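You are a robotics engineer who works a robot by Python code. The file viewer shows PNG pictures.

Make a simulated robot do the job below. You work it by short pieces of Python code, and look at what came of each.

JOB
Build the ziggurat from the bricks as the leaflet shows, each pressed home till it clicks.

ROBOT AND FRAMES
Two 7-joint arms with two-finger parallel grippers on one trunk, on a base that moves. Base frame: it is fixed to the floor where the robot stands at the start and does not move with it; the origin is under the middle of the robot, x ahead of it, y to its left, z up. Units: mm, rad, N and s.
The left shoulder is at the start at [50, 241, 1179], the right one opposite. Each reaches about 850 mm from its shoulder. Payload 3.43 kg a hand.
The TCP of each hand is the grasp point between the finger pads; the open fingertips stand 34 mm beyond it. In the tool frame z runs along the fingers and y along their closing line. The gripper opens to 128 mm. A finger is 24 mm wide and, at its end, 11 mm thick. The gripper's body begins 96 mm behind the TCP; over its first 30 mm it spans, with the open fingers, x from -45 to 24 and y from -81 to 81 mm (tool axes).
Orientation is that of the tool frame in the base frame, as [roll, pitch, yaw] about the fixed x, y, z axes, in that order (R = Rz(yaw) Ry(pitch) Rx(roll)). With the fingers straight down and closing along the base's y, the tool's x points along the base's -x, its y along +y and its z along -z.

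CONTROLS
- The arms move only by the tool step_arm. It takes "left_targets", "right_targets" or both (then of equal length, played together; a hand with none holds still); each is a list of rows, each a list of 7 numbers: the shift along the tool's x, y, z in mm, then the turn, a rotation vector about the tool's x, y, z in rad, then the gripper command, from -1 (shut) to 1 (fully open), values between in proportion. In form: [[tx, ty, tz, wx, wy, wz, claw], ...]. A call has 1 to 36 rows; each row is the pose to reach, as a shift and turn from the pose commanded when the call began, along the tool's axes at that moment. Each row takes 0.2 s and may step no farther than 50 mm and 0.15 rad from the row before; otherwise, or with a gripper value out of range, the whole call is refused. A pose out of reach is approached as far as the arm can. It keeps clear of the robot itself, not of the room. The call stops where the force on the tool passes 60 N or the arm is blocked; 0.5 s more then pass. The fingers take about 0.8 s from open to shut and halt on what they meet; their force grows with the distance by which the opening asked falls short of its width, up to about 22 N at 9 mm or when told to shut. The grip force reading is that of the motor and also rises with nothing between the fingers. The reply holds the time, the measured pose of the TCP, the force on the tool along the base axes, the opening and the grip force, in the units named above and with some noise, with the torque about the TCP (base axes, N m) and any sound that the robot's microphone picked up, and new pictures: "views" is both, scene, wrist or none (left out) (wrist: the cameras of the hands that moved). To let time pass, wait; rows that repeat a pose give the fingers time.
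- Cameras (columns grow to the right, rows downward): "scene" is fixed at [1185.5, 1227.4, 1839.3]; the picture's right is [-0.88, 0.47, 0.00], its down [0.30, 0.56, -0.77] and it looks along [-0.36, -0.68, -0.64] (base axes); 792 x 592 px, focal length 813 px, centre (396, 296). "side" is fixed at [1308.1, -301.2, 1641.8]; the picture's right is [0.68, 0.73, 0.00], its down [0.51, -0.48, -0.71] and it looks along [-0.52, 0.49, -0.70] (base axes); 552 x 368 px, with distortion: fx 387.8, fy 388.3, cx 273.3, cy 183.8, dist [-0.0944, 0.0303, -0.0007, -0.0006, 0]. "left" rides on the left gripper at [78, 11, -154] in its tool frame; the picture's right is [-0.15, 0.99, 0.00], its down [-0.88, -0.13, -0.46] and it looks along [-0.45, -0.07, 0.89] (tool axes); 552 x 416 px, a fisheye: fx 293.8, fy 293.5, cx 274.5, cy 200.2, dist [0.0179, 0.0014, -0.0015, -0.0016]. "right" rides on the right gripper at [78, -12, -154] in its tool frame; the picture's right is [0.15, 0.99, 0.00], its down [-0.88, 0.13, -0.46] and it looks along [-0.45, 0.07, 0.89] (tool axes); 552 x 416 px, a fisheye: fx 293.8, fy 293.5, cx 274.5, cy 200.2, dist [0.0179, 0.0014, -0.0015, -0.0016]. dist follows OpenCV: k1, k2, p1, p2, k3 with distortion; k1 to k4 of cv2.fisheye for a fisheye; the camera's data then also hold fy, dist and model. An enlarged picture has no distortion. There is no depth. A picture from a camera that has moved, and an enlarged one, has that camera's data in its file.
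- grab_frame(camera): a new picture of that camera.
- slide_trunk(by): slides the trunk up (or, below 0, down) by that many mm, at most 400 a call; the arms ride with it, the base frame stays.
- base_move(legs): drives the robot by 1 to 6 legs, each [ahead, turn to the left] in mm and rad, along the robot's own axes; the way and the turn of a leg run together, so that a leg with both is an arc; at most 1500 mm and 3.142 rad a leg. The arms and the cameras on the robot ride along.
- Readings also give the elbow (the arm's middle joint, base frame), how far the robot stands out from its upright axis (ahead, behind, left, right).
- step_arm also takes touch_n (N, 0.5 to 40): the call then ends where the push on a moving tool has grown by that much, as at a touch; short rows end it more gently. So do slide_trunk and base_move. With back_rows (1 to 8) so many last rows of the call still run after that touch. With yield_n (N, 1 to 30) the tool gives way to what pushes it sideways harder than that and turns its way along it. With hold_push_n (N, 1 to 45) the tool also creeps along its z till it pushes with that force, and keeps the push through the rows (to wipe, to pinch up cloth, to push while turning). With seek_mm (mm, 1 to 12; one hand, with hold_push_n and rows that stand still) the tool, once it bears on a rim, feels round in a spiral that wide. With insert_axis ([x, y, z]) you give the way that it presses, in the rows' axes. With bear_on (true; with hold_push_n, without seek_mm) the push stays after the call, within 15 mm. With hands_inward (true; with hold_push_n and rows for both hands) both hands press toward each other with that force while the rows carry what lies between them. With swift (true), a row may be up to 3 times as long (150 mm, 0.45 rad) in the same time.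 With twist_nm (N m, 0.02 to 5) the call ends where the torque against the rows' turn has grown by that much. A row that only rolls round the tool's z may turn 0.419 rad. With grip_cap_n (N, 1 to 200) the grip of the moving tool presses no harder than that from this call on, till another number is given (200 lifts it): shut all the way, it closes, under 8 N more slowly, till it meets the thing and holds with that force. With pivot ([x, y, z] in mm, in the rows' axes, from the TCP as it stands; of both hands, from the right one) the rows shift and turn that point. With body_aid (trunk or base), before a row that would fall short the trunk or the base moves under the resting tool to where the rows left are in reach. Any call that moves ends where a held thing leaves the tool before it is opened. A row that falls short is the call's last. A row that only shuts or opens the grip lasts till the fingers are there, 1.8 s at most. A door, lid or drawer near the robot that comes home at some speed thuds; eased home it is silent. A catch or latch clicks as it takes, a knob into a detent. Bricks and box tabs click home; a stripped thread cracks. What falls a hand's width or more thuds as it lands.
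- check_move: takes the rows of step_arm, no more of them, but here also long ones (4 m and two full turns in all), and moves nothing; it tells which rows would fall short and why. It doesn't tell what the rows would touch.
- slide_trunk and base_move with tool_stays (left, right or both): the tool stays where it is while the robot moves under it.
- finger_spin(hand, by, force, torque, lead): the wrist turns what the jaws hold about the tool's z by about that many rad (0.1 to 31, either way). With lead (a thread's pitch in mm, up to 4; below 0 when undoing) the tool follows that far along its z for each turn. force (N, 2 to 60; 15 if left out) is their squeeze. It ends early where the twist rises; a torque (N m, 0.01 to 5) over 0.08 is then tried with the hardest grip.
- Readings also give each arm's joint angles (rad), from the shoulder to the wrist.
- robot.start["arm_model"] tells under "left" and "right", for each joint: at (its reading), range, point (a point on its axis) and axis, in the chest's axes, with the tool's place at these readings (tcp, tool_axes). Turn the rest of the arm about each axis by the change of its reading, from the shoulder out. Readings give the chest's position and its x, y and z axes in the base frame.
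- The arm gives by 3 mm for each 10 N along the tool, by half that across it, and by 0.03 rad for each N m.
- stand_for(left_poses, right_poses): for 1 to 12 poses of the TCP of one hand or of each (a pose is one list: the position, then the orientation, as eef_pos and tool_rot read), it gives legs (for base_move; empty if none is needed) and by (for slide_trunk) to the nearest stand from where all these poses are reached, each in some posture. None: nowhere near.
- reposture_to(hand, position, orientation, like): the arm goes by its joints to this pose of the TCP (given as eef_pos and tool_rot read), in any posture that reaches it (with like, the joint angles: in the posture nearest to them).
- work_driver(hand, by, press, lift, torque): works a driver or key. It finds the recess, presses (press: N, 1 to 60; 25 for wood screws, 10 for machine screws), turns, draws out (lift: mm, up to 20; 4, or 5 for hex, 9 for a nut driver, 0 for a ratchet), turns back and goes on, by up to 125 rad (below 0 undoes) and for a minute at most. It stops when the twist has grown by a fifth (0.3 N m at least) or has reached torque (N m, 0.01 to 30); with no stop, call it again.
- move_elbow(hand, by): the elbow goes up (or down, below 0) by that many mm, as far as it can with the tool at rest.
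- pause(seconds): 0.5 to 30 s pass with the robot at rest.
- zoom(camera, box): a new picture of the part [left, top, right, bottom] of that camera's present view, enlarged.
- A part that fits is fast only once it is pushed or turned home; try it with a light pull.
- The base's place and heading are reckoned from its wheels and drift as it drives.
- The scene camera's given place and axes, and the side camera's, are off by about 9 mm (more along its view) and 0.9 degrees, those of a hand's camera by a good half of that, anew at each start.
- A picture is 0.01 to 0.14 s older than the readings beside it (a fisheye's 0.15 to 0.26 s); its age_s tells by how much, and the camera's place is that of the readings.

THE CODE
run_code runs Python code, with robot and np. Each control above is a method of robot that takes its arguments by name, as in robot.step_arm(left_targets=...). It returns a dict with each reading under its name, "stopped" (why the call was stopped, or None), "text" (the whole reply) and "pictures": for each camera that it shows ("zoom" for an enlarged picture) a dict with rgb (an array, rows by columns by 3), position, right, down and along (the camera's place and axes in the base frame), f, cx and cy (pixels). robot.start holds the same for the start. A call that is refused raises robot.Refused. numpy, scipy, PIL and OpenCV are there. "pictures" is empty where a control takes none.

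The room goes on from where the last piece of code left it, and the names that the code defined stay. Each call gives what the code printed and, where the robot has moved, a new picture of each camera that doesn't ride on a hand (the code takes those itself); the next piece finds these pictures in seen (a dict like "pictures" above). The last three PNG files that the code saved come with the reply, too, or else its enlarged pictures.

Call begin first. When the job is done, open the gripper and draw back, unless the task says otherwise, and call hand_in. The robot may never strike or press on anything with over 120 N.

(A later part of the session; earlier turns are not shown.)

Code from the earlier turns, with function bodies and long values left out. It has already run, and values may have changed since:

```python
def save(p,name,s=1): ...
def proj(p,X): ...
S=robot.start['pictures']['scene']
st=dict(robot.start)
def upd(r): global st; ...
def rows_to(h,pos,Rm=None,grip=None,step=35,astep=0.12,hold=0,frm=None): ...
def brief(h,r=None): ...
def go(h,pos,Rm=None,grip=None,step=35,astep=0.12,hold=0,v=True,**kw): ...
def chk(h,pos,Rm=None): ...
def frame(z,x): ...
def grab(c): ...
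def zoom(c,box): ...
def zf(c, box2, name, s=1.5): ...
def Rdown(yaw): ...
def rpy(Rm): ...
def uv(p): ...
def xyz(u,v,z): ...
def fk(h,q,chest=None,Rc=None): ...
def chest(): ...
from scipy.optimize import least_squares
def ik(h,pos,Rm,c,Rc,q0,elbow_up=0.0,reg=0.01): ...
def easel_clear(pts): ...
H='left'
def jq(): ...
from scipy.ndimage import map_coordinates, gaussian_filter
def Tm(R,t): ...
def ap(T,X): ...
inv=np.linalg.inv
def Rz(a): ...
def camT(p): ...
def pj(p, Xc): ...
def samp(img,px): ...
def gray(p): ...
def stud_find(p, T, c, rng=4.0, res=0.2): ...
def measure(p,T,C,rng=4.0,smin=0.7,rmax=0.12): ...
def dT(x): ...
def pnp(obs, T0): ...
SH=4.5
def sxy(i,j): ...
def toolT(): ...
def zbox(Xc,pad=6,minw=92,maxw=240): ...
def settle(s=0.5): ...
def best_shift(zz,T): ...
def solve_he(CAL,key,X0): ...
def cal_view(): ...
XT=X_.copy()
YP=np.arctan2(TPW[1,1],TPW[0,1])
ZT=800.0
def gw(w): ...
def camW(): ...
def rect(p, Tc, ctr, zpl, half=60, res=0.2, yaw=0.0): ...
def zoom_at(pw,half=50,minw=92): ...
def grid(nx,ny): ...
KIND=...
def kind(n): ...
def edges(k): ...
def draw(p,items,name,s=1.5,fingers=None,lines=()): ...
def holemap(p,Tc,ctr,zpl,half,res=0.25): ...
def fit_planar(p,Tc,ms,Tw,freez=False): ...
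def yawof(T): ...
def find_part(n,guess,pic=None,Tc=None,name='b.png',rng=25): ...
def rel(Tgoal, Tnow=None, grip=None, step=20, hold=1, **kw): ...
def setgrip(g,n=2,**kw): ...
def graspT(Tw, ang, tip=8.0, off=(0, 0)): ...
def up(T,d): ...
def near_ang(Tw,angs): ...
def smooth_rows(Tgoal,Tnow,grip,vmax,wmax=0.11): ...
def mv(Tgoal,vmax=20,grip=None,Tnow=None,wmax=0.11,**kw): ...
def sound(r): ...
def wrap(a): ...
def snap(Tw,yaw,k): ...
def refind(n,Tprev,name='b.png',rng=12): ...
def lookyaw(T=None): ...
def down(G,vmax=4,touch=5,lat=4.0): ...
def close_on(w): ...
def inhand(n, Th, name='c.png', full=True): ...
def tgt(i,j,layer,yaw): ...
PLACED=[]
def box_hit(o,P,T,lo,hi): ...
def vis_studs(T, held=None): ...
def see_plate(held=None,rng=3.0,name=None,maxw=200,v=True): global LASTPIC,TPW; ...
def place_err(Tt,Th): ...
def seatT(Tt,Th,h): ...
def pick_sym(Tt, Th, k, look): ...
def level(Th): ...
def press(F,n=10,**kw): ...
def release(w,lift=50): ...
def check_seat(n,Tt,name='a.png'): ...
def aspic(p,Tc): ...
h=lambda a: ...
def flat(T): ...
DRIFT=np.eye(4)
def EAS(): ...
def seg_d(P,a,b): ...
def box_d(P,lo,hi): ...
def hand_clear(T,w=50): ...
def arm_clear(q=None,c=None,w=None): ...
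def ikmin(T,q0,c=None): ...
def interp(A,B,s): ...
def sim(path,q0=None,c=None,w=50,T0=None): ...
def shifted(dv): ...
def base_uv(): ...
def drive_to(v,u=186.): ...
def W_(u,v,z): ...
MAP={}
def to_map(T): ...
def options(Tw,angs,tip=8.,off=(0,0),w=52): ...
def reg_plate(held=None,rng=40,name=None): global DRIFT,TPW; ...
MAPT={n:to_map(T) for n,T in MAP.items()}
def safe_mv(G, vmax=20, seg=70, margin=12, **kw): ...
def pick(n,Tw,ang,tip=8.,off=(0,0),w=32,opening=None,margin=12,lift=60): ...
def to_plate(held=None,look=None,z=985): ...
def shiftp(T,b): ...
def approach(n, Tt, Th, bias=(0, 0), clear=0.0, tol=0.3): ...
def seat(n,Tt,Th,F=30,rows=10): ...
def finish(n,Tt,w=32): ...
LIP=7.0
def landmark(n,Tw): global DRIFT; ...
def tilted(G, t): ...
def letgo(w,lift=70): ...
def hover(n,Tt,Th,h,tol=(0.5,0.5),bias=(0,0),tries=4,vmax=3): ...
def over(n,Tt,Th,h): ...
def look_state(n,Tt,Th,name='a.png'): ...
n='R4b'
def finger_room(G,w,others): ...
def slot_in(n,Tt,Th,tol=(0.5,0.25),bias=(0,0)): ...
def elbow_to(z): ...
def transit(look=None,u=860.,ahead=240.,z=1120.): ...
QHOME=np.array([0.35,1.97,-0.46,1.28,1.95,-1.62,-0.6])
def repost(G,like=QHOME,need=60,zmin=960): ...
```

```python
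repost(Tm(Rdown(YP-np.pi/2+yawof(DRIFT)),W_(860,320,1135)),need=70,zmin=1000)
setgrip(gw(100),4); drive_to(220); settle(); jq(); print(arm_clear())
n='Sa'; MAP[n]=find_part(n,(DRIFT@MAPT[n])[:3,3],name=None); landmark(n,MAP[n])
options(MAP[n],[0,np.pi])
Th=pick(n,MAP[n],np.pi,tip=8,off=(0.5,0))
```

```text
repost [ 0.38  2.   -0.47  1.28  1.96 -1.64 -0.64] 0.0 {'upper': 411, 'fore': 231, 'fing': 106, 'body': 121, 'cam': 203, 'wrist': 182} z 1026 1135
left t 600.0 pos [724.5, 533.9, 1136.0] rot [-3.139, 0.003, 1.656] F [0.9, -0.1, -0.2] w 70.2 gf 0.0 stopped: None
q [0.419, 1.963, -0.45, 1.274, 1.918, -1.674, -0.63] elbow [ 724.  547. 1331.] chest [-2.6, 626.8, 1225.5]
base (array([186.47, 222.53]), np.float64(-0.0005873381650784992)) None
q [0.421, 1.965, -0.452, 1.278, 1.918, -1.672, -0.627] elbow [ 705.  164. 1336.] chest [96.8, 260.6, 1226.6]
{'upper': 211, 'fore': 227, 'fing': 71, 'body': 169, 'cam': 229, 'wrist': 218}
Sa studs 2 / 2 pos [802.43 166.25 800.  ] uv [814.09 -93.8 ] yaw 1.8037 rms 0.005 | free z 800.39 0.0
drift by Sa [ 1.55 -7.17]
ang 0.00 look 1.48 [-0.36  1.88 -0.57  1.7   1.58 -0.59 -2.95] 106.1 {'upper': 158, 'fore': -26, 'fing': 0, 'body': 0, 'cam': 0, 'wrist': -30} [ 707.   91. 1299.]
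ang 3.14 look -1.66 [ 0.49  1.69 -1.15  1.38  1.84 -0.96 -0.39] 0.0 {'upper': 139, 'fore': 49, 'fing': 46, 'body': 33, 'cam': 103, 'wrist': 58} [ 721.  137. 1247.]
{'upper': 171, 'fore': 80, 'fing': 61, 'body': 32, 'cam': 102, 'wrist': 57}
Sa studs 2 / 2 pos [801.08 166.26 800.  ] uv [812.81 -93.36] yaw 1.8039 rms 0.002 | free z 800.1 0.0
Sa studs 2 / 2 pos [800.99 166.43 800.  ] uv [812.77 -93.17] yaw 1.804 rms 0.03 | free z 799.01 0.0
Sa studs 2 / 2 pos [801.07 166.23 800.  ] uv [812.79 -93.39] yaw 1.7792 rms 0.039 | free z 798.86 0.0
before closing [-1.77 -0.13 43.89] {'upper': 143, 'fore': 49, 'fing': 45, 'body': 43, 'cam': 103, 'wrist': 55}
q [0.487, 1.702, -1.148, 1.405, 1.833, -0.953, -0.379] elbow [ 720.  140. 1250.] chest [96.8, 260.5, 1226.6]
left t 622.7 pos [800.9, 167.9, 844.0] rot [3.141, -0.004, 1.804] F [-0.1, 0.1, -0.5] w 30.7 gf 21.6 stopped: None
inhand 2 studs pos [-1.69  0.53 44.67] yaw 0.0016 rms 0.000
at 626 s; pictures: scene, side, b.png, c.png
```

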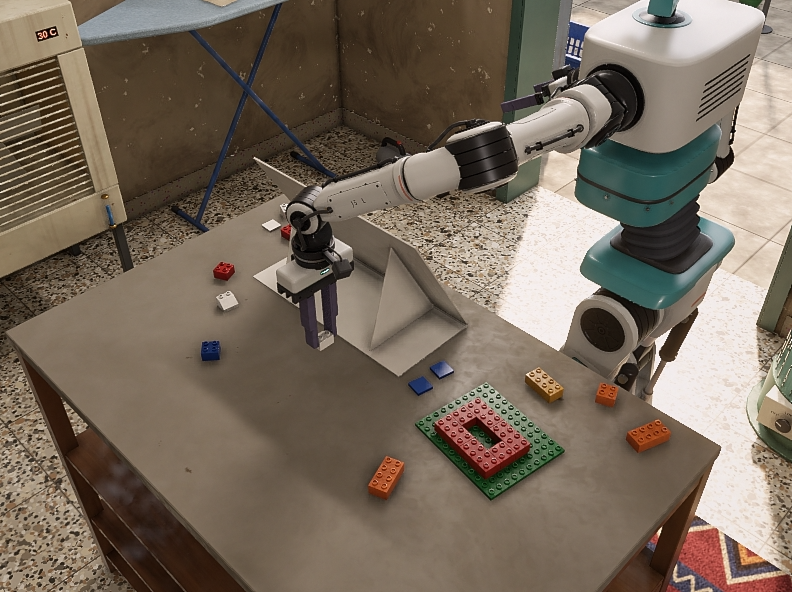

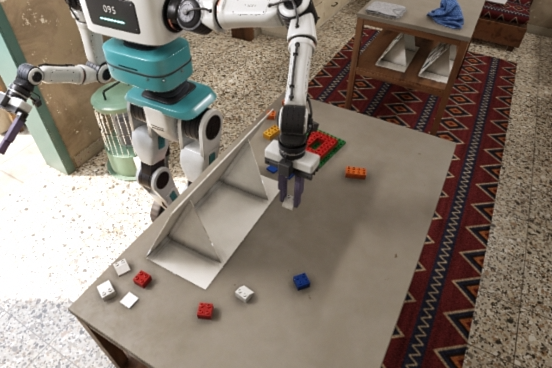

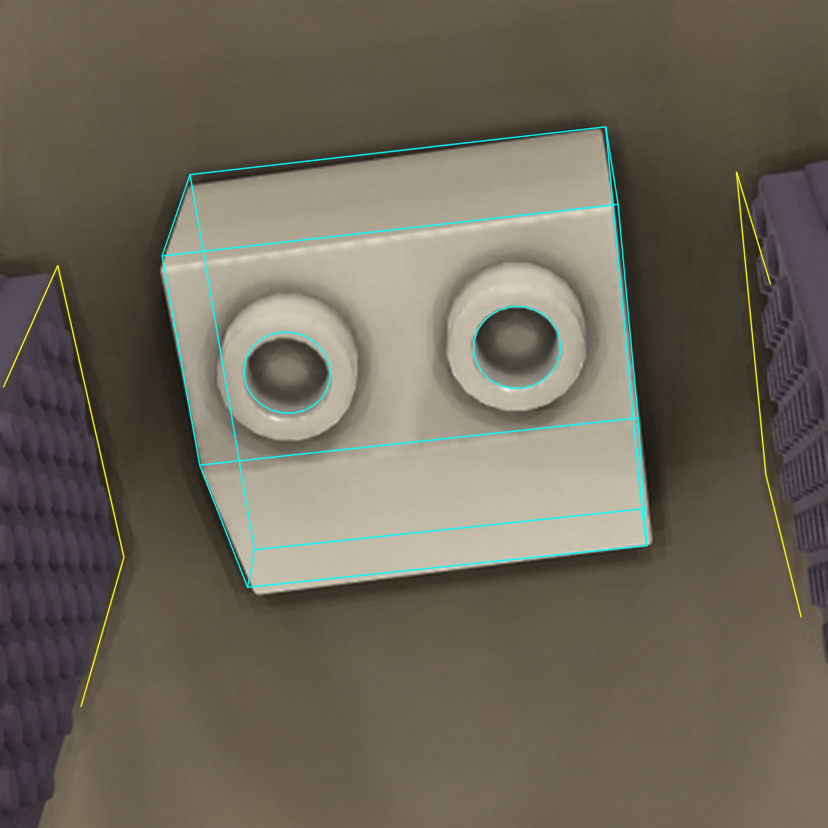

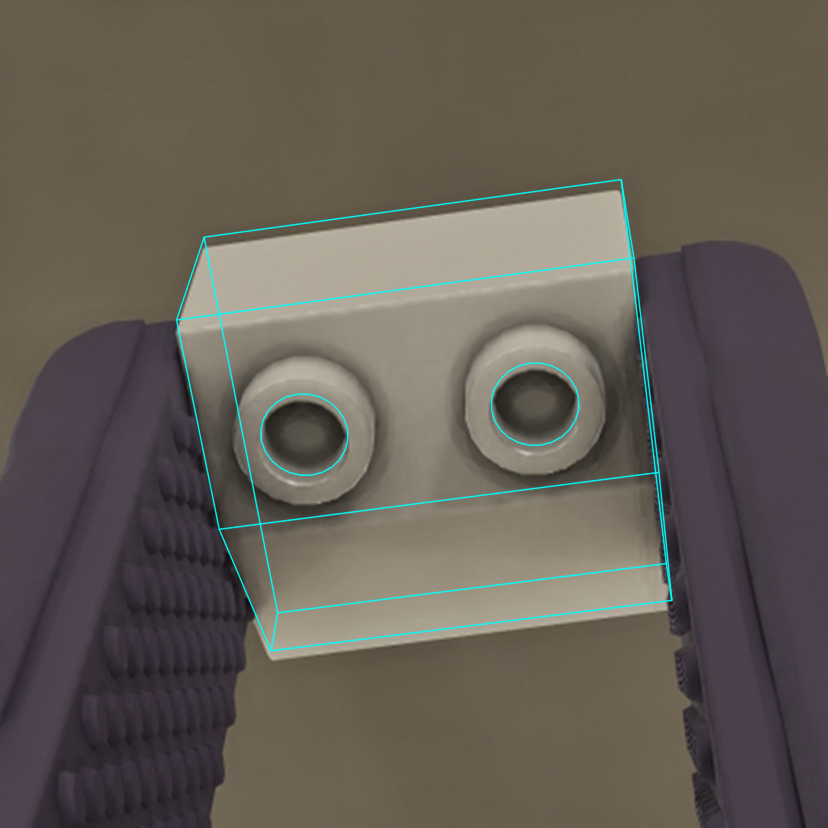

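```python
HB=15.85
def poly(k):
    K=KIND[k];a=K['L']/2-(16-HB);h_=K['h']
    prof=[(-a,0),(a,0),(a,h_),(K['L']/2-16,h_),(-a,LIP)] if k in('S','SL') else [(-a,0),(a,0),(a,h_),(-a,h_)]
    n=len(prof); N=[]
    for i in range(n):
        d=np.subtract(prof[(i+1)%n],prof[i]); N.append(np.array([d[1],0,-d[0]])/np.linalg.norm(d))
    E=[]
    for i,(x,z_) in enumerate(prof):
        x2,z2=prof[(i+1)%n]
        E.append((np.array([x,-HB,z_]),np.array([x,HB,z_]),N[i-1],N[i]))
        for s in(-1,1): E.append((np.array([x,s*HB,z_]),np.array([x2,s*HB,z2]),N[i],np.array([0,s,0.])))
    return E
def edge_pts(k,T,fingers=None,skiplip=False):
    o=inv(T)[:3,3]; P=[];Tn=[]
    for a,b,n1,n2 in poly(k):
        v=o-(a+b)/2; v/=np.linalg.norm(v); f1,f2=v@n1,v@n2
        if max(f1,f2)<0.12: 
            continue
        if min(f1,f2)>0 and min(f1,f2)<0.2: continue      # a crease close beside a silhouette
        if skiplip and k in('S','SL') and (abs(a[2]-LIP)<.01 or abs(b[2]-LIP)<.01): continue
        L_=np.linalg.norm(b-a); m=max(2,int(L_/2))
        for s in np.linspace(1.5/L_,1-1.5/L_,m): P.append(a+(b-a)*s);Tn.append((b-a)/L_)
    # silhouette edges whose front face is seen at a grazing angle
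    for a,b,n1,n2 in poly(k):
        v=o-(a+b)/2; v/=np.linalg.norm(v); f1,f2=v@n1,v@n2
        if 0<max(f1,f2)<0.12 and min(f1,f2)<0:
            L_=np.linalg.norm(b-a); m=max(2,int(L_/3))
            for s in np.linspace(1.5/L_,1-1.5/L_,m): P.append(a+(b-a)*s);Tn.append((b-a)/L_)
    for c in KIND[k]['studs']:
        az=np.arctan2(o[1]-c[1],o[0]-c[0])
        for t in az+np.linspace(-1.1,1.1,9): P.append(c+2.93*np.array([np.cos(t),np.sin(t),0]));Tn.append(np.array([-np.sin(t),np.cos(t),0]))
    P=np.array(P);Tn=np.array(Tn); hid=np.zeros(len(P),bool)
    for c in KIND[k]['studs']:
        low=P[:,2]<c[2]-0.5; hid|=low&box_hit(o,P,np.eye(4),c-[5.2,5.2,SH-.3],c+[5.2,5.2,.3])
    if fingers is not None:
        Tt=inv(T)@inv(XT); w=fingers/2
        for lo,hi in(([-13,w+1.5,-100],[13,w+20,35]),([-13,-w-20,-100],[13,-w-0.5,35])): hid|=box_hit(o,P,Tt,lo,hi)
    return P[~hid],Tn[~hid]
def edge_fit(k,pic,Tc,Tw,freez=False,Rs=(2.0,1.0,0.6),fingers=None,skiplip=False):
    # Tc: camera in the frame of Tw, whose z is up
    img=np.sqrt(np.asarray(pic['rgb'],float)+10)
    for R_ in Rs:
        T=inv(Tc)@Tw; P,Tn=edge_pts(k,T,fingers,skiplip); Xc=ap(T,P); q=pj(pic,Xc); t=pj(pic,ap(T,P+0.1*Tn))-q; t/=np.linalg.norm(t,axis=1,keepdims=True); nr=np.stack([-t[:,1],t[:,0]],1)
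        sc=pic['f']/Xc[:,2].mean(); s=np.arange(-R_*sc-3,R_*sc+3.01,0.25)
        pr=0
        for o_ in(-2,0,2):
            Q=q[:,None]+nr[:,None]*s[None,:,None]+t[:,None]*o_; pr=pr+np.stack([samp(img[...,c],Q) for c in range(3)],-1)/3
        ok=~np.isnan(pr).any((1,2)); g=np.linalg.norm(gaussian_filter(np.nan_to_num(pr),(0,4,0),order=(0,1,0),mode='nearest'),axis=2)*4
        g2=g*np.exp(-0.5*(s/(R_*sc*1.2))**2); i=np.argmax(g2,1); gm=g[np.arange(len(i)),i]; ok&=(gm>0.12)&(i>6)&(i<len(s)-7)
        tq=(q+nr*s[i][:,None])[ok]; Pk=P[ok]; nk=nr[ok]; wt=np.clip(gm[ok]/0.6,0.2,1)
        def mk(x): return Tm(Rz(x[2])@Tw[:3,:3],Tw[:3,3]+[x[0],x[1],x[3] if freez else 0])
        f=lambda x:wt*np.sum((pj(pic,ap(inv(Tc)@mk(x),Pk))-tq)*nk,1)/sc
        so=least_squares(f,np.zeros(4 if freez else 3),loss='cauchy',f_scale=max(0.1,R_/5),x_scale=[1,1,.05,1][:4 if freez else 3]); Tw=mk(so.x)
    return Tw,np.median(np.abs(so.fun/wt)),int(ok.sum()),len(P)
def edges(k): return np.array([(a,b) for a,b,_,_ in poly(k)])
FL=np.diag([1,-1,-1,1.])
_inhand_studs=inhand
def inhand(n,Th,name='c.png',full=False):
    k=kind(n)
    if k in('8','4'): return _inhand_studs(n,Th,name,full)
    pic=zoom('left',zbox(ap(inv(XT)@Th,edges(k).reshape(-1,3)),pad=5))
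    Tp,e,m,M=edge_fit(k,pic,FL@XT,FL@Th,freez=(k!='T'),fingers=st['left_gripper_width']); Tp=FL@Tp
    print('inhand edges %d/%d pos %s yaw %.4f med %.3f'%(m,M,Tp[:3,3],yawof(Tp),e))
    if name: draw(pic,[(k,inv(XT)@Tp,(0,255,255))],name)
    return Tp
for LIP in (5.,6.4,8.,9.6):
    print(LIP); T_=inhand(n,Th)
LIP=6.4; Th2=inhand(n,Th)
pic=zoom('left',zbox(ap(inv(XT)@Th,edges('S').reshape(-1,3)),pad=5))
print(edge_fit('S',pic,FL@XT,FL@Th,freez=True,fingers=30.7,skiplip=True))
q=proj(S,ap(toolT(),[0,0,35]))[0]; save(zoom('scene',[q[0]-60,q[1]-50,q[0]+70,q[1]+45]),'a.png')
```

```text
5.0
inhand edges 115/130 pos [-2.4   0.28 44.9 ] yaw 0.0104 med 0.109
6.4
inhand edges 130/130 pos [-2.07  0.45 43.32] yaw 0.0041 med 0.136
8.0
inhand edges 128/128 pos [-2.58  0.31 45.56] yaw 0.0053 med 0.114
9.6
inhand edges 125/128 pos [-2.81  0.31 46.2 ] yaw 0.0026 med 0.196
inhand edges 130/130 pos [-2.08  0.44 43.34] yaw 0.0041 med 0.149
(array([[  1.  ,  -0.  ,   0.  ,  -2.2 ],
       [  0.  ,   1.  ,   0.  ,  -0.47],
       [  0.  ,   0.  ,   1.  , -44.11],
       [  0.  ,   0.  ,   0.  ,   1.  ]]), np.float64(0.12004913313397364), 95, 95)
at 626 s; pictures: c.png, a.png
```

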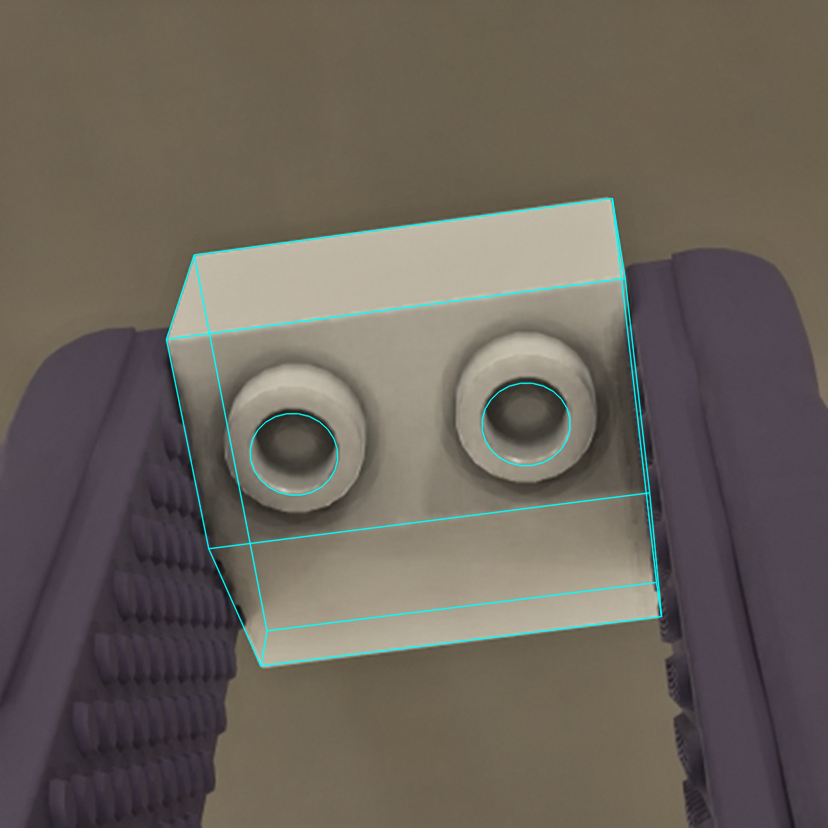

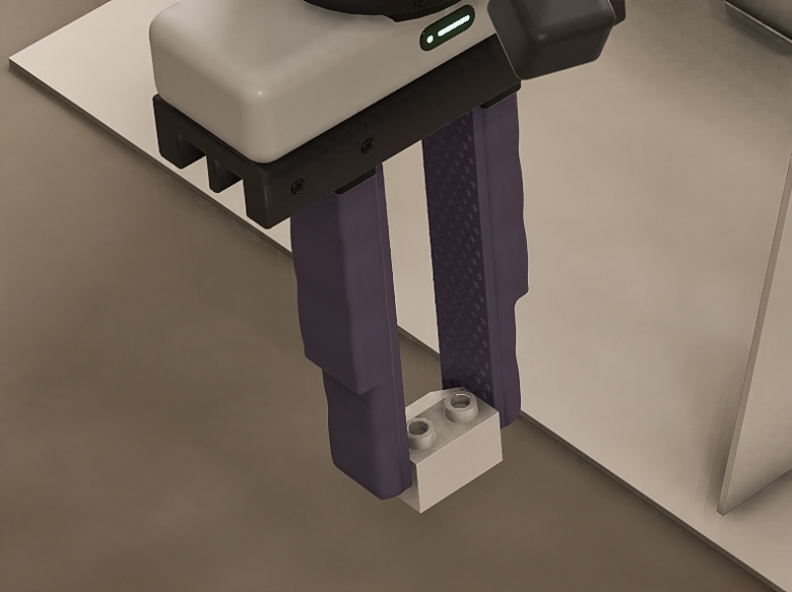

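```python
def inhand(n,Th,name='c.png',full=False,freez=False):
    k=kind(n)
    if k in('8','4'): return _inhand_studs(n,Th,name,full)
    pic=zoom('left',zbox(ap(inv(XT)@Th,edges(k).reshape(-1,3)),pad=5))
    Tp,e,m,M=edge_fit(k,pic,FL@XT,FL@Th,freez=freez,fingers=st['left_gripper_width']); Tp=FL@Tp
    print('inhand edges %d/%d pos %s yaw %.4f med %.3f'%(m,M,Tp[:3,3],yawof(Tp),e))
    if name: draw(pic,[(k,inv(XT)@Tp,(0,255,255))],name)
    return Tp
_vis_all=vis_studs
def vis_studs(T,held=None):
    C=_vis_all(T,held); Wt=[ap(Tp,KIND[k]['studs']) for _,k,Tp in PLACED if k in('S','SL')]
    if Wt: C=C[np.linalg.norm(C[:,None]-np.concatenate(Wt)[None],axis=2).min(1)>1]
    return C
def refind(n,Tprev,name='b.png',rng=12):
    k=kind(n)
    if k in('8','4'): T=snap(find_part(n,Tprev[:3,3],rng=rng,name=name),yawof(Tprev),k)
    else:
        pic,Tc=zoom_at([*Tprev[:2,3],ZT+KIND[k]['h']*.6],KIND[k]['L']/2+rng+4)
        T,e,m,M=edge_fit(k,pic,Tc,Tprev,Rs=(3.5,2,1,.6),fingers=st['left_gripper_width'])
        print(n,'edges %d/%d'%(m,M),'pos',T[:3,3],'yaw %.4f med %.3f'%(yawof(T),e)); assert e<0.3 and m>0.5*M
        if name: draw(pic,[(k,inv(Tc)@T,(0,255,255))],name,fingers=st['left_gripper_width'])
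    d=np.linalg.norm(T[:2,3]-Tprev[:2,3]);a=abs(wrap(yawof(T)-yawof(Tprev)))
    assert d<6 and a<0.08,('part moved',d,a)
    return T
Th2[2,3]=43.9; Th=inhand(n,Th2)
safe_mv(Tm(toolT()[:3,:3],W_(865,-50,960)),15)
transit(); to_plate(('S',Th))
Tt=tgt(10.5,3.5,0,np.pi); print('look',wrap(lookyaw(Tt@inv(Th))))
Th,E=slot_in(n,Tt,Th,tol=(.6,.6),bias=(1.5,0))
```

```text
inhand edges 129/130 pos [-2.22  0.37 43.9 ] yaw 0.0070 med 0.169
base (array([181.64, 605.09]), np.float64(-0.002587338165078279)) None
register: shift [-1.43 -8.48] score 58 next 49 holes 106
plate: 98/98 studs (0 out) rms 0.044 shift [ 0.17 -0.08  0.25] dyaw -0.0142 tilt [0.0019, -0.0016]
base (array([181.87, 599.79]), np.float64(0.010834200145783957))
look 0.00701254146139485
inhand edges 129/130 pos [-2.18  0.41 43.9 ] yaw 0.0062 med 0.164
part vs seat: xyz [-0.19 -0.08 28.01] yaw 0.0012 tilt [0.0004, -0.0003]
part vs seat: xyz [ 0.42 -0.07 21.25] yaw 0.0014 tilt [0.0001, 0.0007]
inhand edges 122/130 pos [-2.02  0.4  43.9 ] yaw 0.0064 med 0.105
part vs seat: xyz [-1.32 -0.16  9.34] yaw -0.0075 tilt [0.0001, 0.0008]
F [0.39, -0.26, -0.14]
part vs seat: xyz [-0.2  -0.26  6.99] yaw 0.0010 tilt [0.0004, 0.0008]
inhand edges 123/130 pos [-2.02  0.44 43.9 ] yaw 0.0056 med 0.126
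part vs seat: xyz [-0.36 -0.01  2.71] yaw 0.0015 tilt [0.0005, 0.0009]
F [-0.59, 0.91, 3.71]
q [0.421, 1.222, -0.464, 1.272, 1.274, -1.461, -0.304] elbow [ 715.  452. 1129.] chest [-0.6, 629.1, 1225.7]
at 656 s; pictures: scene, side, a.png, c.png
```

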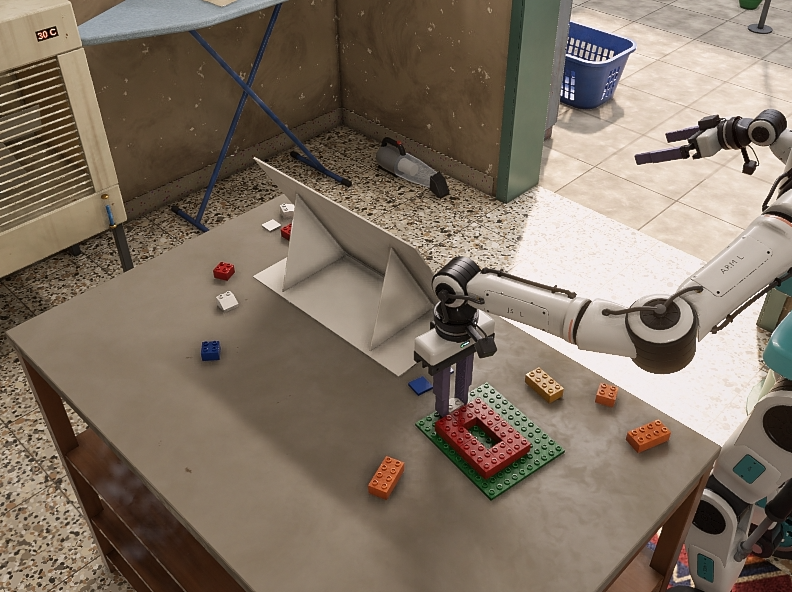

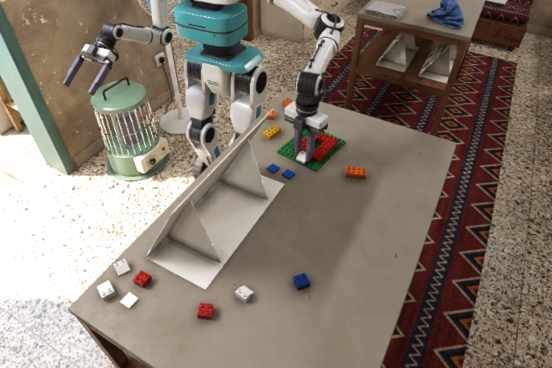

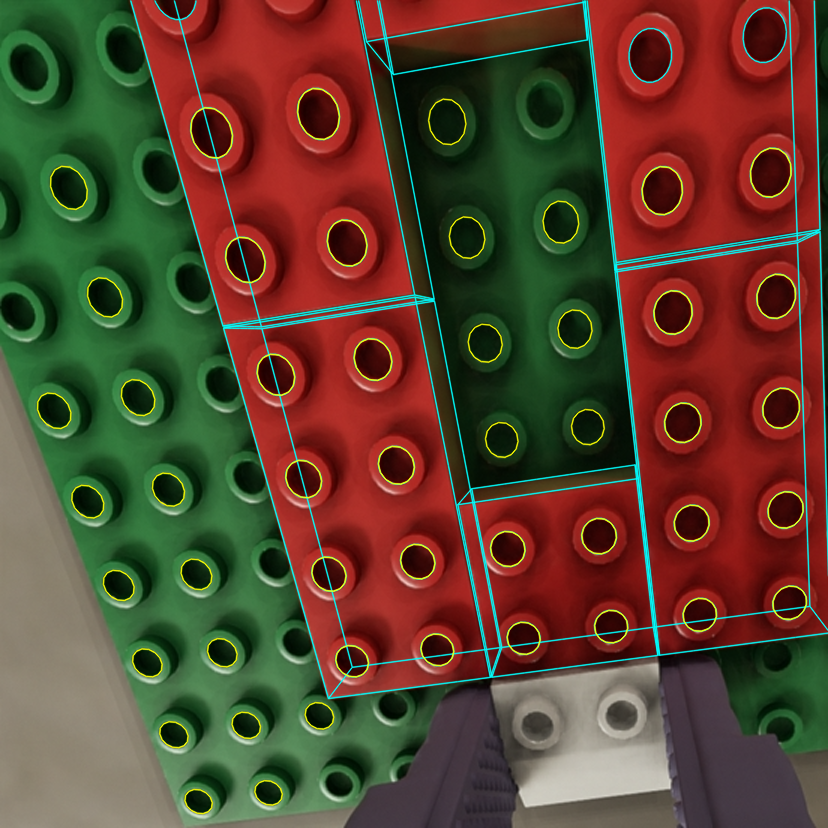

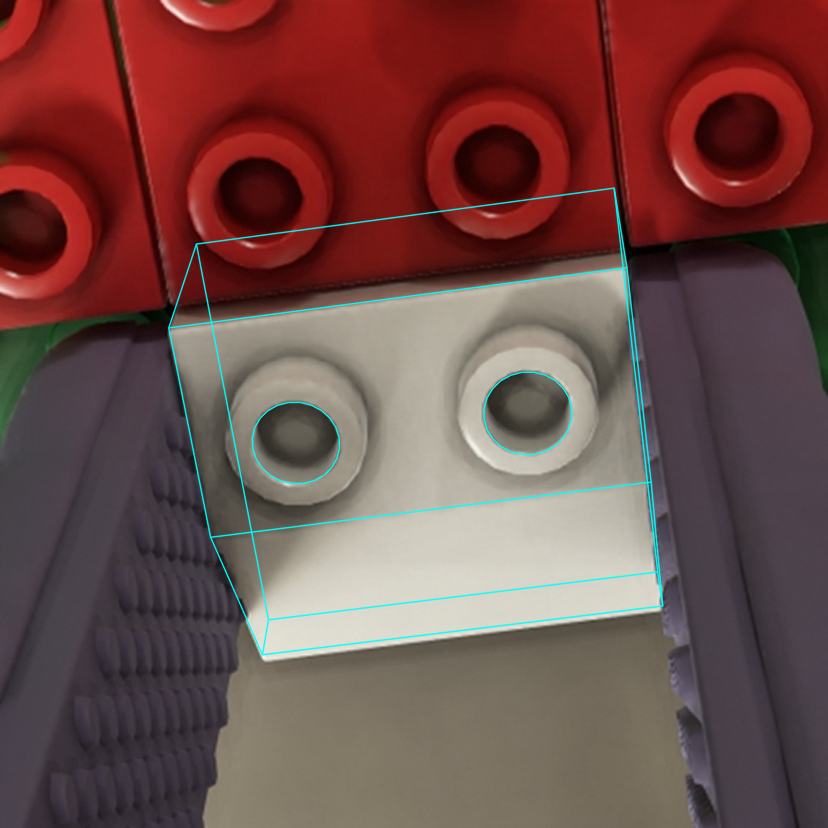

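```python
_check_studs=check_seat
def check_seat(n,Tt,name='a.png'):
    k=kind(n)
    if k in('8','4'): return _check_studs(n,Tt,name)
    T=see_plate(rng=2.5); pic=zoom('left',zbox(ap(T@Tt,edges(k).reshape(-1,3)),pad=12))
    Tf,e,m,M=edge_fit(k,pic,inv(T),Tt,freez=True,Rs=(1.5,.8,.5)); E=inv(Tt)@Tf
    print('seat',n,'edges %d/%d'%(m,M),'offset',E[:3,3],'yaw %.4f med %.3f'%(yawof(E),e))
    draw(pic,[(k,T@Tt,(0,255,255))],name)
ok,Th,E=seat(n,Tt,Th,F=20)
assert ok and abs(E[2,3])<1.2
finish(n,Tt); jq()
```

```text
>> heard: click
left t 658.2 pos [668.4, 383.4, 849.1] rot [-3.141, -0.001, 1.652] F [-3.4, 2.4, 21.4] w 30.7 gf 21.7 stopped: None
mean [-1.68, 2.33, 16.66] tq [0.18, 0.19, -0.01]
inhand edges 125/130 pos [-2.11  0.35 43.9 ] yaw 0.0087 med 0.166
part vs seat: xyz [-0.54  0.09 -0.82] yaw -0.0015 tilt [0.0011, 0.0022]
unloaded [-1.15, 1.04, 4.75]
left t 664.5 pos [667.8, 381.8, 847.6] rot [-3.138, -0.001, 1.654] F [-0.6, 0.1, 0.0] w 41.2 gf 0.0 stopped: None
plate: 62/64 studs (0 out) rms 0.053 shift [ 0.09 -1.64  1.13] dyaw 0.0028 tilt [0.0011, -0.0011]
seat Sa edges 111/130 offset [-0.09 -0.09  0.76] yaw 0.0038 med 0.050
q [0.459, 1.274, -0.431, 1.33, 1.306, -1.552, -0.279] elbow [ 722.  455. 1146.] chest [-2.1, 628.0, 1225.2]
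at 670 s; pictures: scene, side, c.png, a.png
```

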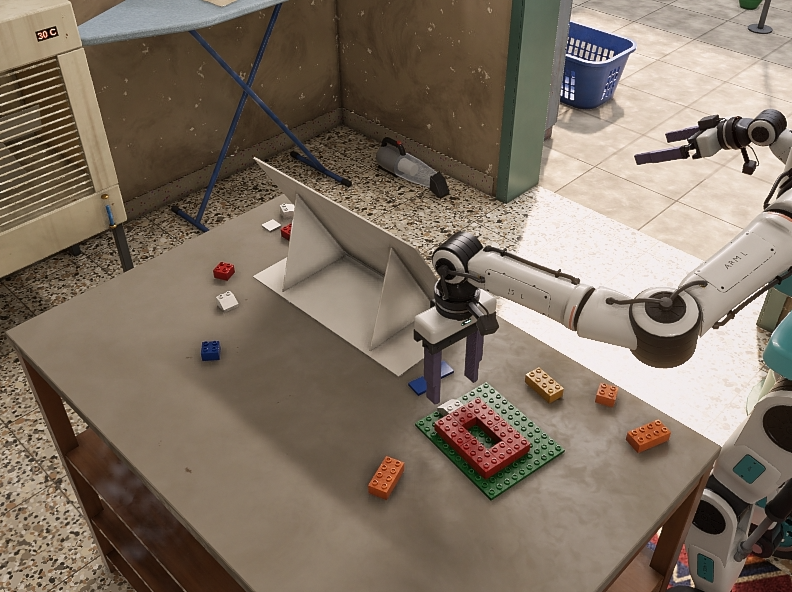

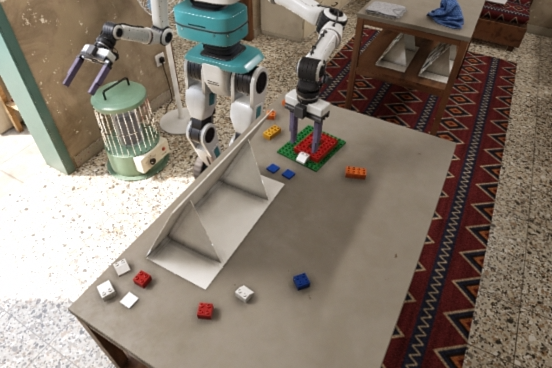

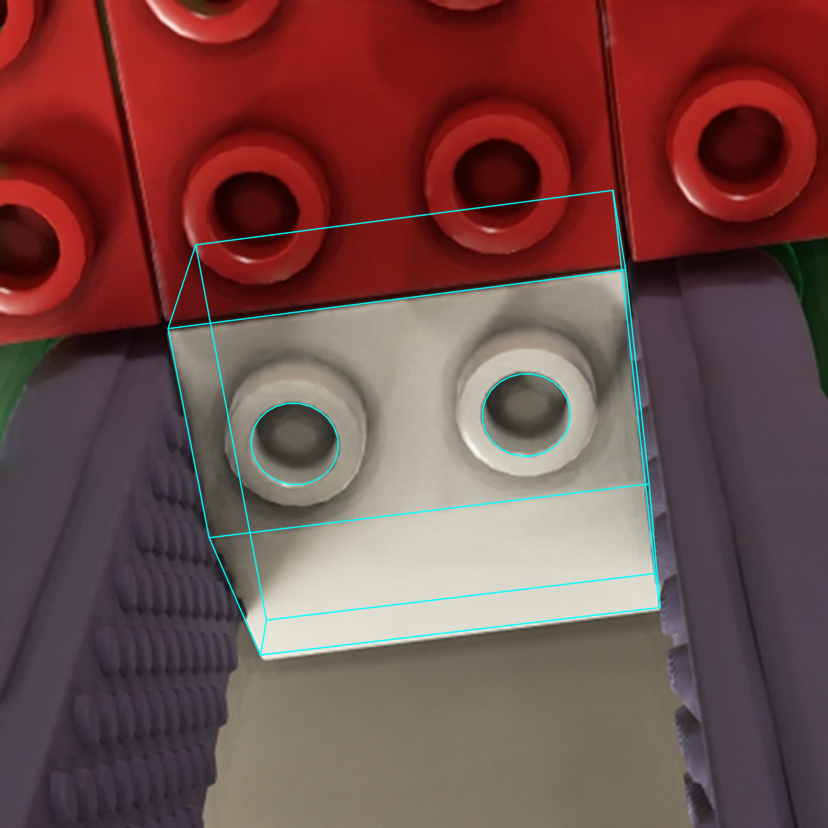

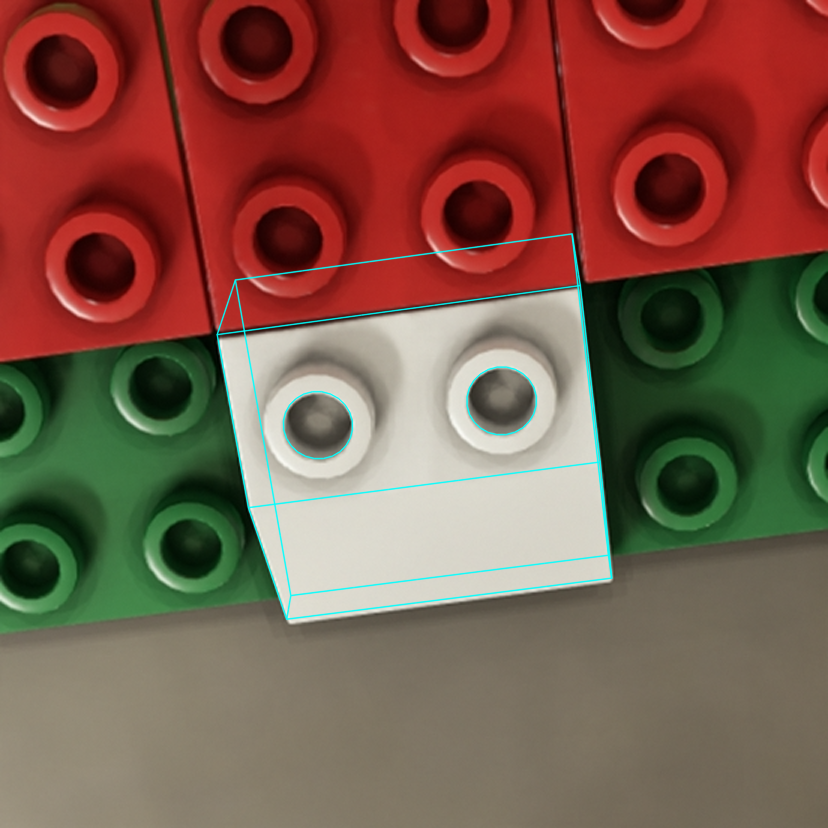

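```python
LIP=7.3
def transit(look=None,u=860.,ahead=240.,z=1120.):
    T=toolT(); (u0,v0),a=base_uv(); look=YP-np.pi/2+yawof(DRIFT) if look is None else look
    if v0>450:   # at the plate: draw in first, get the elbow up, then rise
        if T[2,3]<950: safe_mv(Tm(T[:3,:3],[*T[:2,3],950]),20,margin=5)
        safe_mv(Tm(Rdown(look),W_(790,v0-50-190,985)),25,margin=5)
        if st['left_elbow'][2]<1290: elbow_to(1320)
    else: safe_mv(Tm(T[:3,:3],[*T[:2,3],z]),25,margin=5)
    safe_mv(Tm(Rdown(look),W_(u,v0-50-ahead,z)),30,margin=5); jq()
transit(); setgrip(gw(100),4); drive_to(-70); settle(); jq(); print(arm_clear())
n='Sb'; MAP[n]=find_part(n,(DRIFT@MAPT[n])[:3,3],name=None); landmark(n,MAP[n])
options(MAP[n],[0])
Th=pick(n,MAP[n],0,tip=7.5,off=(0,0))
```

```text
q [0.232, 2.04, -0.454, 1.26, 2.063, -1.541, -0.66] elbow [ 712.  526. 1359.] chest [-0.9, 627.8, 1222.7]
base (array([188.21, -79.64]), np.float64(-0.002165799854215944)) None
q [0.23, 2.04, -0.454, 1.262, 2.063, -1.539, -0.658] elbow [ 673. -150. 1355.] chest [171.3, -23.8, 1223.6]
{'upper': 198, 'fore': 232, 'fing': 76, 'body': 158, 'cam': 219, 'wrist': 207}
Sb studs 2 / 2 pos [ 877.64 -102.09  800.  ] uv [ 801.35 -372.18] yaw -1.4968 rms 0.005 | free z 799.6 0.0
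drift by Sb [ 2.53 -8.22]
ang 0.00 look -1.82 [ 0.44  1.75 -1.19  1.41  1.92 -0.89 -0.6 ] 0.0 {'upper': 123, 'fore': 59, 'fing': 65, 'body': 40, 'cam': 119, 'wrist': 70} [ 700. -156. 1261.]
{'upper': 150, 'fore': 89, 'fing': 80, 'body': 40, 'cam': 119, 'wrist': 70}
Sb edges 116/116 pos [ 877.85 -101.6   800.  ] yaw -1.4989 med 0.026
Sb edges 111/116 pos [ 878.73 -101.59  800.  ] yaw -1.4981 med 0.073
Sb edges 115/116 pos [ 877.84 -101.4   800.  ] yaw -1.4980 med 0.059
before closing [ 0.07  0.37 42.9 ] {'upper': 122, 'fore': 60, 'fing': 68, 'body': 62, 'cam': 123, 'wrist': 72}
q [0.449, 1.758, -1.189, 1.41, 1.925, -0.895, -0.604] elbow [ 700. -153. 1260.] chest [172.2, -25.1, 1221.6]
left t 699.3 pos [877.6, -101.9, 842.8] rot [-3.141, 0.001, 1.636] F [0.3, 0.2, -0.7] w 30.7 gf 21.8 stopped: None
inhand edges 113/116 pos [-0.45  0.39 42.9 ] yaw -3.1395 med 0.050
at 702 s; pictures: scene, side, b.png, c.png
```

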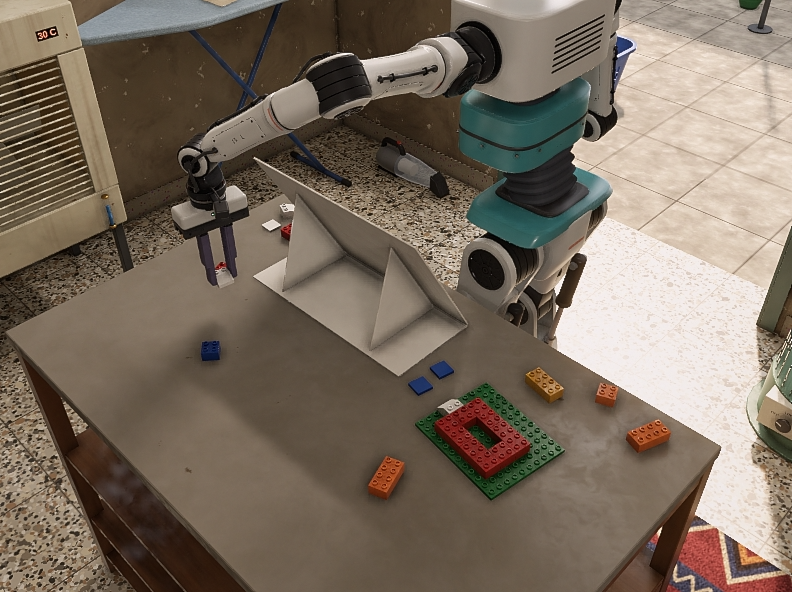

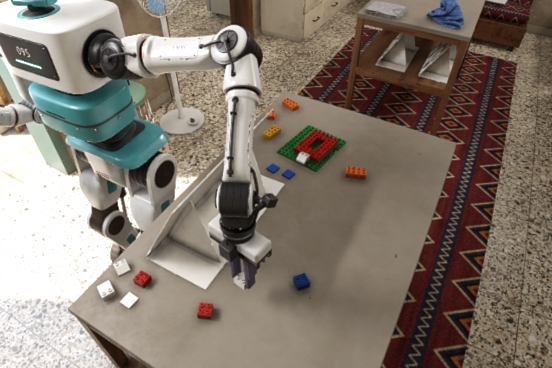

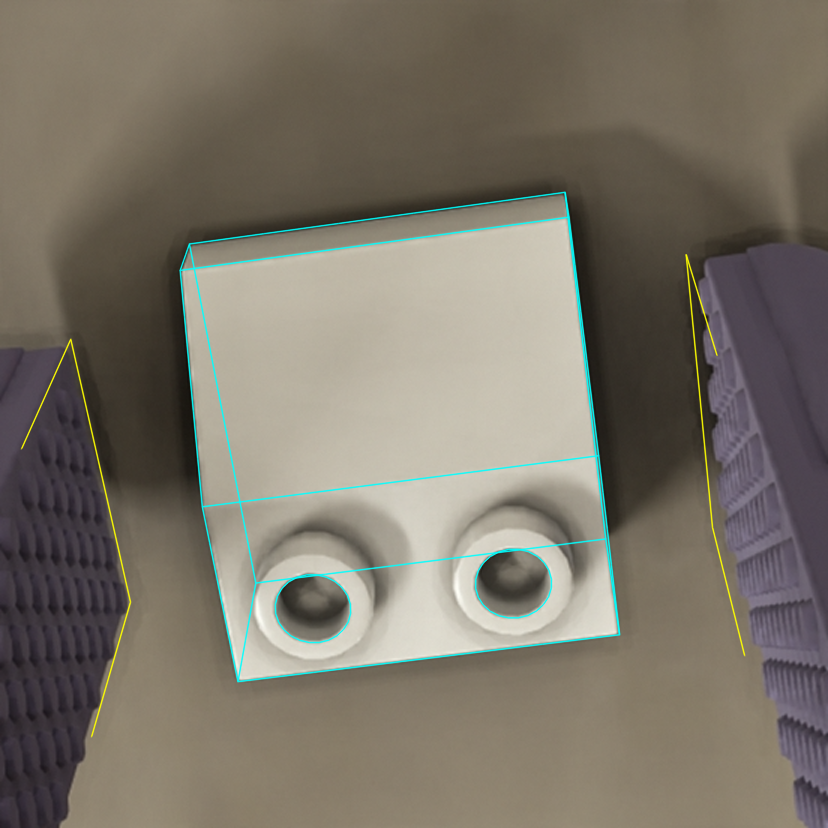

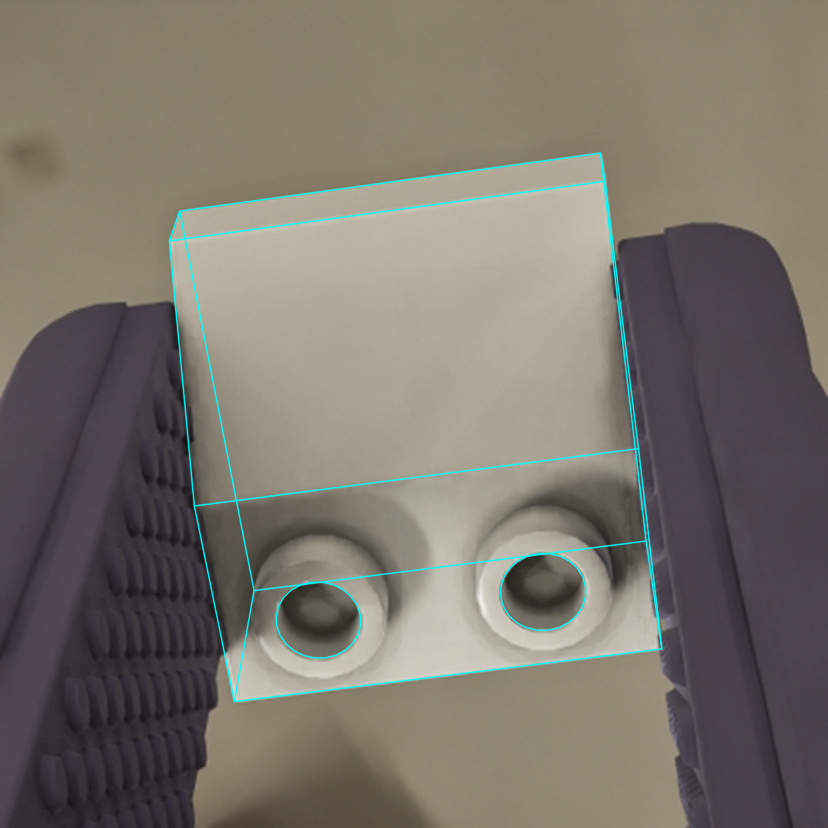

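```python
transit(); to_plate(('S',Th))
Tt=tgt(0.5,3.5,0,0); print('look',wrap(lookyaw(Tt@inv(Th))))
Th,E=slot_in(n,Tt,Th,tol=(.6,.6),bias=(-1.5,0))
assert np.linalg.norm(E[:2,3])<0.7 and E[2,3]<4.2
ok,Th,E=seat(n,Tt,Th,F=20)
assert ok and abs(E[2,3])<1.2
finish(n,Tt); jq()
```

```text
q [0.281, 2.019, -0.466, 1.278, 2.028, -1.557, -0.635] elbow [ 675. -146. 1355.] chest [171.9, -22.6, 1224.1]
base (array([188.84, 604.85]), np.float64(-0.0071657998542162815)) None
register: shift [ 7.89 -8.43] score 58 next 50 holes 104
plate: 92/93 studs (0 out) rms 0.045 shift [ 0.26 -0.29 -0.43] dyaw -0.0162 tilt [-0.0002, -0.0008]
base (array([183.15, 597.55]), np.float64(0.007737377792319755))
look 0.0021375634337768012
inhand edges 115/116 pos [-0.37  0.41 42.9 ] yaw -3.1391 med 0.051
part vs seat: xyz [-0.36  0.33 28.34] yaw 0.0004 tilt [-0.0006, 0.0025]
part vs seat: xyz [ 0.62 -0.77 21.3 ] yaw 0.0006 tilt [-0.0009, 0.0026]
part vs seat: xyz [-0.06  0.32 21.19] yaw -0.0001 tilt [0.0006, -0.0047]
inhand edges 115/116 pos [-0.36  0.42 42.9 ] yaw -3.1396 med 0.057
part vs seat: xyz [-1.02  0.39  9.2 ] yaw 0.0009 tilt [0.0004, -0.0048]
F [-0.19, 0.37, -0.51]
part vs seat: xyz [-0.21 -0.43  7.05] yaw 0.0007 tilt [-0.0017, 0.0079]
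   >> stopped in row 9 (left hand): the force on the tool changed by as much as was asked; the commanded pose now lies on the row's line, as far along as the tool got
left t 734.1 pos [663.9, 532.7, 852.2] rot [3.137, -0.001, 1.635] F [1.3, -0.3, 0.8] w 30.7 gf 21.7 stopped: stopped in row 9 (left hand): the force on the tool changed by as much as was asked; the commanded pose now lies on the row's line, as far along as the tool got
inhand edges 113/116 pos [-0.36  0.4  42.9 ] yaw -3.1386 med 0.057
part vs seat: xyz [-0.39  0.03  3.08] yaw -0.0001 tilt [-0.0002, -0.0051]
F [0.14, -0.47, 0.5]
q [0.312, 1.864, -1.114, 1.665, 1.866, -0.789, -0.408] elbow [ 743.  510. 1295.] chest [9.4, 623.6, 1224.7]
left t 736.8 pos [664.1, 532.8, 851.7] rot [3.134, 0.005, 1.635] F [-3.5, 3.1, 20.5] w 30.7 gf 21.5 stopped: None
mean [-2.37, 2.84, 17.74] tq [-0.02, 0.15, -0.03]
inhand edges 115/116 pos [-0.41  0.38 42.9 ] yaw -3.1398 med 0.081
part vs seat: xyz [-0.31  0.12  2.66] yaw 0.0020 tilt [-0.0044, -0.007]
Traceback (most recent call last):
  File "code70", line 6, in <module>
    assert ok and abs(E[2,3])<1.2
           ^^^^^^^^^^^^^^^^^^^^^^
AssertionError
at 737 s; pictures: scene, side, a.png, c.png
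```

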